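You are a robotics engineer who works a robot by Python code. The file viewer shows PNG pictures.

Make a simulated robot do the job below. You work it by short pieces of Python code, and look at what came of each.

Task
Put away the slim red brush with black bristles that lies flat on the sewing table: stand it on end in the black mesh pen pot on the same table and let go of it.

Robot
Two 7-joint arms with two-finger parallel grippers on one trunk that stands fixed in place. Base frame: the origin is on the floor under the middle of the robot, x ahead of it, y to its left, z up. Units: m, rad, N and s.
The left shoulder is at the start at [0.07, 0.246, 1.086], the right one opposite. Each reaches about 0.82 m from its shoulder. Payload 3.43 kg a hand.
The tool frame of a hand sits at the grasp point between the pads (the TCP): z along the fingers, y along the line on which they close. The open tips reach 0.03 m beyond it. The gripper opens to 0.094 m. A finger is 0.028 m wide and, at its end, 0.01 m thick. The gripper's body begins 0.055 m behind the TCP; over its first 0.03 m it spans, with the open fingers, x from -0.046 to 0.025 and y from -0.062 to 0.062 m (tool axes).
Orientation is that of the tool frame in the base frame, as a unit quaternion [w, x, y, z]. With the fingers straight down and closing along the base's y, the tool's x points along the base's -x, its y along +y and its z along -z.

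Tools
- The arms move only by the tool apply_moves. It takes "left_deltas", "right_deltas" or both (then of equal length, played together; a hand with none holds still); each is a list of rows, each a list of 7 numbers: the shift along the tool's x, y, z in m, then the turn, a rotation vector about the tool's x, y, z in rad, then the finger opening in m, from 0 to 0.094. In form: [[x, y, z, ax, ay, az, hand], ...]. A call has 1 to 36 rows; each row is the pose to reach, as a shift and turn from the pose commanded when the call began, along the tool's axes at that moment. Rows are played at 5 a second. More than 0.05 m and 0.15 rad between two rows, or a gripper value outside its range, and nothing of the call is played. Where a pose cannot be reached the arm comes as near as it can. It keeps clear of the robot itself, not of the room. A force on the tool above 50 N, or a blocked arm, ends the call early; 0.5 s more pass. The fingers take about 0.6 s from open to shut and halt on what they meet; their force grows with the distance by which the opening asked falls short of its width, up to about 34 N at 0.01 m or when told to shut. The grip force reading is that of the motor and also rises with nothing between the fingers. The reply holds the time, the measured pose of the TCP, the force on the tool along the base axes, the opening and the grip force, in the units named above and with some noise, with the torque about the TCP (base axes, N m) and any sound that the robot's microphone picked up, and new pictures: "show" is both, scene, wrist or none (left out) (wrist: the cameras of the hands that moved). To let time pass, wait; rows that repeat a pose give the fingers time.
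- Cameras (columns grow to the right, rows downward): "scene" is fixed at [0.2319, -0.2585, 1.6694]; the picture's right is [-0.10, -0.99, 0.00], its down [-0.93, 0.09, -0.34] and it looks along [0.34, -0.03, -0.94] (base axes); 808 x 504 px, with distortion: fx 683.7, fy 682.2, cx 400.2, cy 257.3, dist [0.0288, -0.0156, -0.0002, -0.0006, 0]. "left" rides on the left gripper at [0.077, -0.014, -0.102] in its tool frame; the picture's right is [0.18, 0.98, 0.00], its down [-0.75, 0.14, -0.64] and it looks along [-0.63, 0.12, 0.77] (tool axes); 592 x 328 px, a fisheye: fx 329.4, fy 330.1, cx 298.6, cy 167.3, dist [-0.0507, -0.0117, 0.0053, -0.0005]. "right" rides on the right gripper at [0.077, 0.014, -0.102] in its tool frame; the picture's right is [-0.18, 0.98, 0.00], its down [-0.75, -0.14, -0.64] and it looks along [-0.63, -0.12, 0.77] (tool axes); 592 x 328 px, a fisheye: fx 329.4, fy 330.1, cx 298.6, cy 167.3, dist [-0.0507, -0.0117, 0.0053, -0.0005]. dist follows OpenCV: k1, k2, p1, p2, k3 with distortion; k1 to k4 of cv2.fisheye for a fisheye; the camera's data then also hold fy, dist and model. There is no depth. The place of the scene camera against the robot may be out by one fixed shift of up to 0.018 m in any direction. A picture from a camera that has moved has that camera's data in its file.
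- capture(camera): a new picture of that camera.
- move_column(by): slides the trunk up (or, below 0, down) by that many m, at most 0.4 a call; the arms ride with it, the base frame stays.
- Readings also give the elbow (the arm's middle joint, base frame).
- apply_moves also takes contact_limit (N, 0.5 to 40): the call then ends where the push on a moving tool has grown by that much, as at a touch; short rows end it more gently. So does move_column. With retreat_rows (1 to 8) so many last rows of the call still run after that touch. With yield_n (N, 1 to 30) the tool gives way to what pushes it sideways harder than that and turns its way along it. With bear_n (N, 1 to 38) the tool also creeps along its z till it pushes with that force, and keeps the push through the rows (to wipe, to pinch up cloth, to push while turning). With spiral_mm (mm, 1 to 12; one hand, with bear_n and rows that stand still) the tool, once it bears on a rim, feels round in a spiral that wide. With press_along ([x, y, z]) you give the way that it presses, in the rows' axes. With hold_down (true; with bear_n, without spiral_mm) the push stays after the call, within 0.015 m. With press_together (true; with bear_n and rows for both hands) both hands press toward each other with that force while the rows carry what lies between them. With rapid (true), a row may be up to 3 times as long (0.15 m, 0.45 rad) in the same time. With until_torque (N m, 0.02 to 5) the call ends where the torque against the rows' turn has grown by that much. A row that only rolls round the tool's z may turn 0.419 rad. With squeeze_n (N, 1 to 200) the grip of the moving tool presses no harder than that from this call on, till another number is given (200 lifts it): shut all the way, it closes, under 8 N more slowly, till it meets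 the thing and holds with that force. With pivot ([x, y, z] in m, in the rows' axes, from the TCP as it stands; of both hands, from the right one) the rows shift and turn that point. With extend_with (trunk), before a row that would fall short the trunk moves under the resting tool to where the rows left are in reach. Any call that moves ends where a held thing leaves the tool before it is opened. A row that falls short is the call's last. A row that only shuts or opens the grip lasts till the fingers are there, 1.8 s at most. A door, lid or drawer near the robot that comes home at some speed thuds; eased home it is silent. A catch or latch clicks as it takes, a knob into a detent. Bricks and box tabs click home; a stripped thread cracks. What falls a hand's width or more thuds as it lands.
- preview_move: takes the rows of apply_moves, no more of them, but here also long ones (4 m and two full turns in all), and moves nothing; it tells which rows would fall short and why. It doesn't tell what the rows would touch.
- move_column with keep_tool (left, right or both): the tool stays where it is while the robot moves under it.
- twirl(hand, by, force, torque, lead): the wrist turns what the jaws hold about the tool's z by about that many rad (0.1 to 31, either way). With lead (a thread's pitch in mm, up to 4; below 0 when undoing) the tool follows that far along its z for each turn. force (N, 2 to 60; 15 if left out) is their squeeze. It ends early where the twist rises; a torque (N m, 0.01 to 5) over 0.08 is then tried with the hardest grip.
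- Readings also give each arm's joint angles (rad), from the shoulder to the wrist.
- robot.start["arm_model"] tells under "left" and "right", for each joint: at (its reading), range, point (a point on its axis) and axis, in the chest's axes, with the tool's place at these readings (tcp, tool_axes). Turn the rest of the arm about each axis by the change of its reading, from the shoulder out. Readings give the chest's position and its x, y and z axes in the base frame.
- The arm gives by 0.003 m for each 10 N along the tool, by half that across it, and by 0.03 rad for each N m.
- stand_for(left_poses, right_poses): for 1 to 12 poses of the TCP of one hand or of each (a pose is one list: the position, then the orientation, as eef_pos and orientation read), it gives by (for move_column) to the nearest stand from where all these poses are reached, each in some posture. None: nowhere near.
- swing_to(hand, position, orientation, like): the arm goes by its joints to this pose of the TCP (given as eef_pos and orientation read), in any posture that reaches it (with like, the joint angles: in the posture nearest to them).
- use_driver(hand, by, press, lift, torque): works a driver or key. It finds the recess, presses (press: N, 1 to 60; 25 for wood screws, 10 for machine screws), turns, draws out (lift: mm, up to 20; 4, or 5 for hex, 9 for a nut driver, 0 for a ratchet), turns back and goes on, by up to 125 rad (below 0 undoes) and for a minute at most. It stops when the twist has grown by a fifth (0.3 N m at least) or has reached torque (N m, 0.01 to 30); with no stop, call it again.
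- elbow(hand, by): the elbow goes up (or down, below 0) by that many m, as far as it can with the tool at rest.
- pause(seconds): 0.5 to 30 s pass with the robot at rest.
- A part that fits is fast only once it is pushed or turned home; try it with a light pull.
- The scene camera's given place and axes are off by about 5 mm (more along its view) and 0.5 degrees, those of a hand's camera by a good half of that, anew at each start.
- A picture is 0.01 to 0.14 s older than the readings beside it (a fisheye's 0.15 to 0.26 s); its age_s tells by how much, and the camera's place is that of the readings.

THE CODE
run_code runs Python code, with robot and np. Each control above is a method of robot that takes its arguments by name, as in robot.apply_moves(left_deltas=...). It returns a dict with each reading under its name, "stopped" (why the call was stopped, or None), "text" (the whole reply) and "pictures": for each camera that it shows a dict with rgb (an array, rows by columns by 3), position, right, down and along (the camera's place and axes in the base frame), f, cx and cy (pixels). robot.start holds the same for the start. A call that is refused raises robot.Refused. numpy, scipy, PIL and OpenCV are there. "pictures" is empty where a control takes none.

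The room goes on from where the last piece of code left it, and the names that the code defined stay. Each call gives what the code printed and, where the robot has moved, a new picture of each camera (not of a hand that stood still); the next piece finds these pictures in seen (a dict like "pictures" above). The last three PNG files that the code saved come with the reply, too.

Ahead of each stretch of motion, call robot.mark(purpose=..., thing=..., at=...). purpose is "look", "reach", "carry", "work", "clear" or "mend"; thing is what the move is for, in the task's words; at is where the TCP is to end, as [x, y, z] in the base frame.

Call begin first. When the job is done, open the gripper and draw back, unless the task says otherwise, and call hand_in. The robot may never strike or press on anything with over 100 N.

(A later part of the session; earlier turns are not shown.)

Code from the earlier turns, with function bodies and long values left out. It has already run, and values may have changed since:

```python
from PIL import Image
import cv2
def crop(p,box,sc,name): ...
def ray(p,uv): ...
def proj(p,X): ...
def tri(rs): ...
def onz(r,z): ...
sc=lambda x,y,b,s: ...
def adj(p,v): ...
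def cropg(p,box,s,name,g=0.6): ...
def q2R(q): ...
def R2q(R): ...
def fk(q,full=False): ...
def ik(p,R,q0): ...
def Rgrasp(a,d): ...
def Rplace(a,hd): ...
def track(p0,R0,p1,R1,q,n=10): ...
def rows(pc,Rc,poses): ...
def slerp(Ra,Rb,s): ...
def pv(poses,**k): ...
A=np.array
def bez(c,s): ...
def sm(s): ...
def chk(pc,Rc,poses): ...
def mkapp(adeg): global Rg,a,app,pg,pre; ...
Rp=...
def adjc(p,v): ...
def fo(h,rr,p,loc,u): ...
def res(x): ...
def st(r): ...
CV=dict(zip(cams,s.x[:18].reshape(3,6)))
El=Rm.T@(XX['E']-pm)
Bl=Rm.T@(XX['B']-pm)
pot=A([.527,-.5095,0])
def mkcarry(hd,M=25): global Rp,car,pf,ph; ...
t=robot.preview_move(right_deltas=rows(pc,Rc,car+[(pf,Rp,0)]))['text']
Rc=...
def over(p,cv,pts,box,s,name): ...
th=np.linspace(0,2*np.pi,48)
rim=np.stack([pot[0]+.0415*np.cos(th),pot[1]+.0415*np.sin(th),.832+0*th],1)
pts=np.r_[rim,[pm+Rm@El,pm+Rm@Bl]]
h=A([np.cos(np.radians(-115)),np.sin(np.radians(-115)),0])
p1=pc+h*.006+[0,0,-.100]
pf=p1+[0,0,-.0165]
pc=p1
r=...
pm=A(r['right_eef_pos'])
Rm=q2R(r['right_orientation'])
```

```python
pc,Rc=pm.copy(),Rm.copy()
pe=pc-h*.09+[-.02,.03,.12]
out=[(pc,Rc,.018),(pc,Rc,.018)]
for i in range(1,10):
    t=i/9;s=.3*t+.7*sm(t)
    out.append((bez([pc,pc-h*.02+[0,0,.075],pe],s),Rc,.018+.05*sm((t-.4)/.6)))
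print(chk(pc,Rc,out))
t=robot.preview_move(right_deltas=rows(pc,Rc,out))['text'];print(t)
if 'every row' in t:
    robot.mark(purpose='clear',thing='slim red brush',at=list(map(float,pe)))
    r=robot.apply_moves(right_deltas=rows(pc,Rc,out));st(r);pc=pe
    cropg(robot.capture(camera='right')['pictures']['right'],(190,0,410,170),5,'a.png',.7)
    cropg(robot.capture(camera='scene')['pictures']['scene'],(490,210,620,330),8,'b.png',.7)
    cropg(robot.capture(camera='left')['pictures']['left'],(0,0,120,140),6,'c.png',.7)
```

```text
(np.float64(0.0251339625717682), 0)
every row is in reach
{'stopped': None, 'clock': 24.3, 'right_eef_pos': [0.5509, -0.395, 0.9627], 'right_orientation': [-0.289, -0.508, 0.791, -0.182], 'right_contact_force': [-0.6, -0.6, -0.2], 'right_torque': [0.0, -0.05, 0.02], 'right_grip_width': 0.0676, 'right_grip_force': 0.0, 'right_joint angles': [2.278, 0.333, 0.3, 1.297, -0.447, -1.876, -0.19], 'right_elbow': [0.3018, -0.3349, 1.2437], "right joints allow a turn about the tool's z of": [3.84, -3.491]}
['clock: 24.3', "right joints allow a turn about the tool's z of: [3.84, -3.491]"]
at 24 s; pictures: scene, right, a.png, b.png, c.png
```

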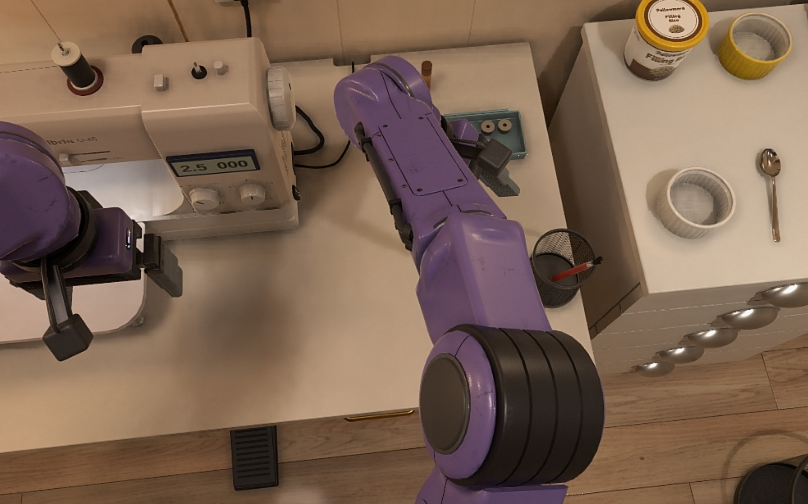

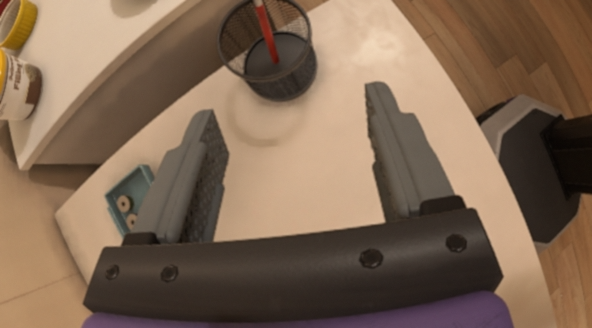

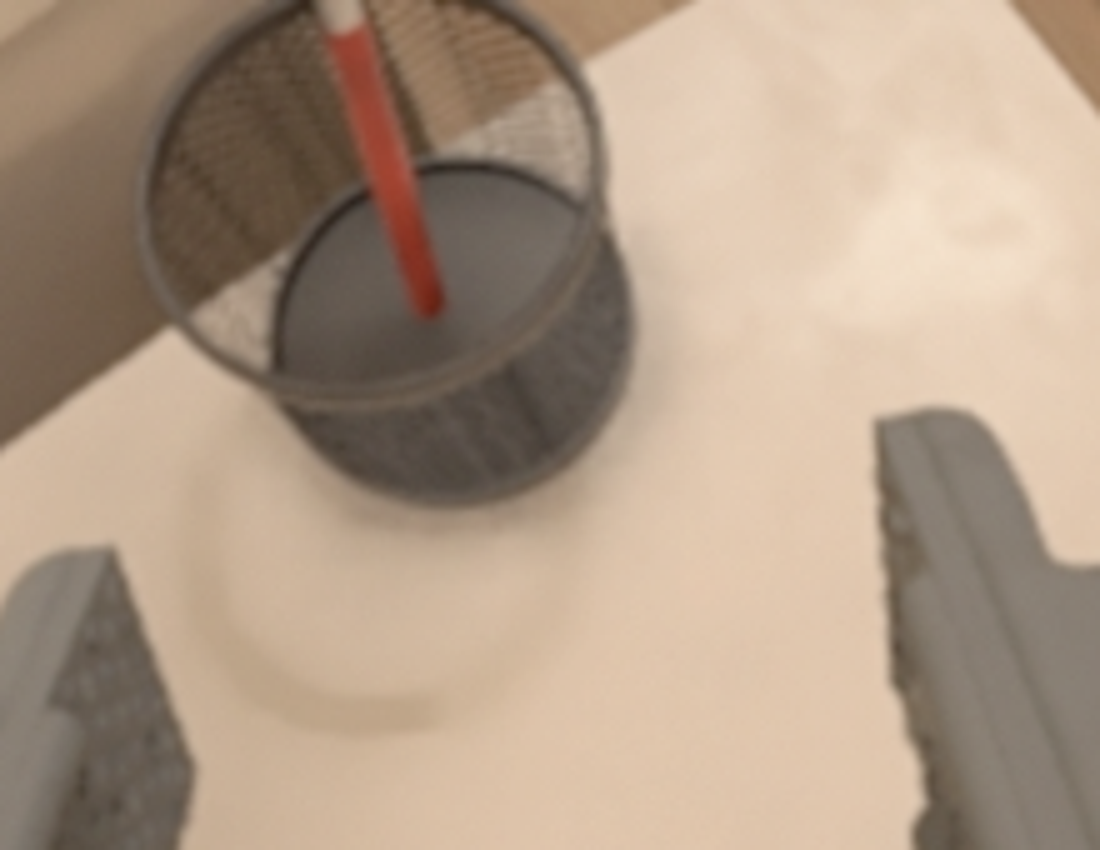

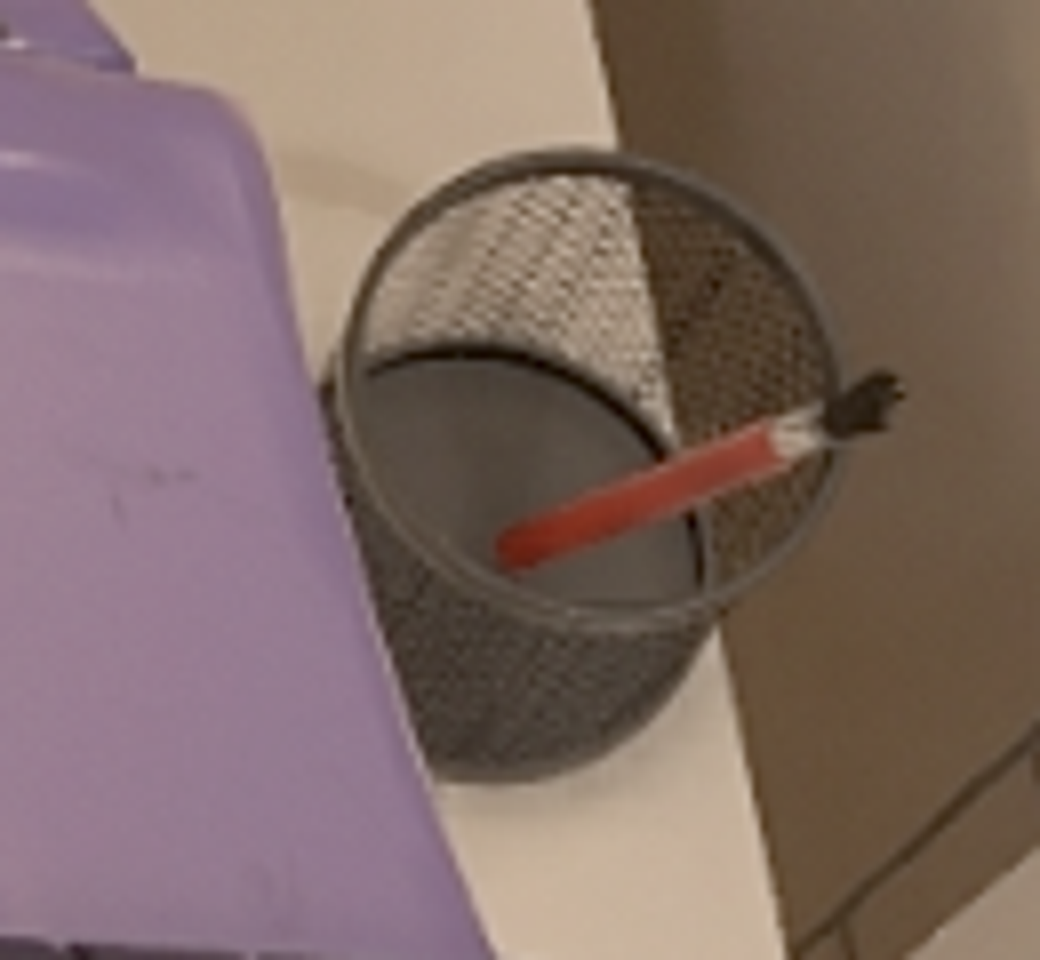

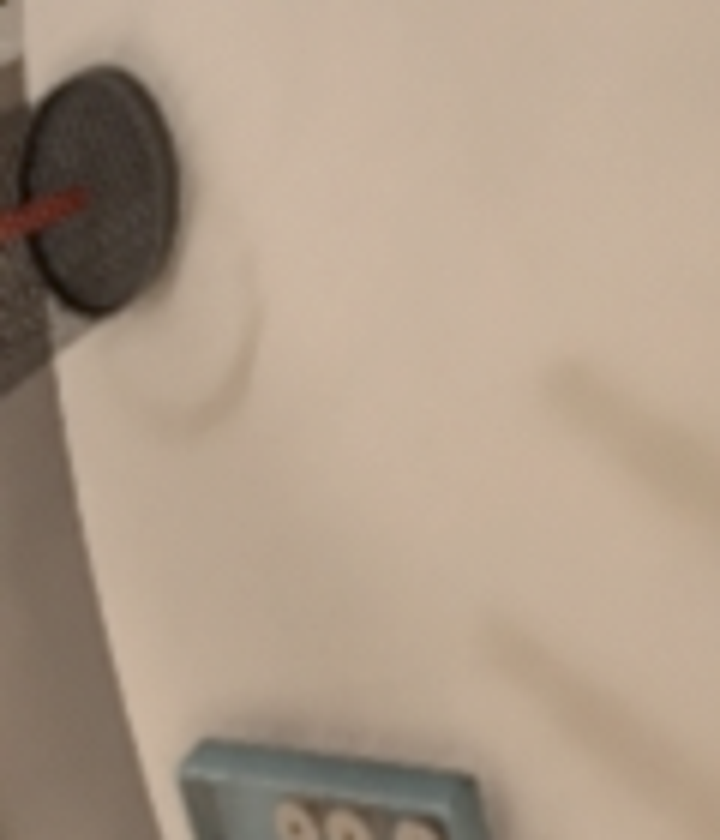

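Request:
hand_in()

```text
Handed in.
```

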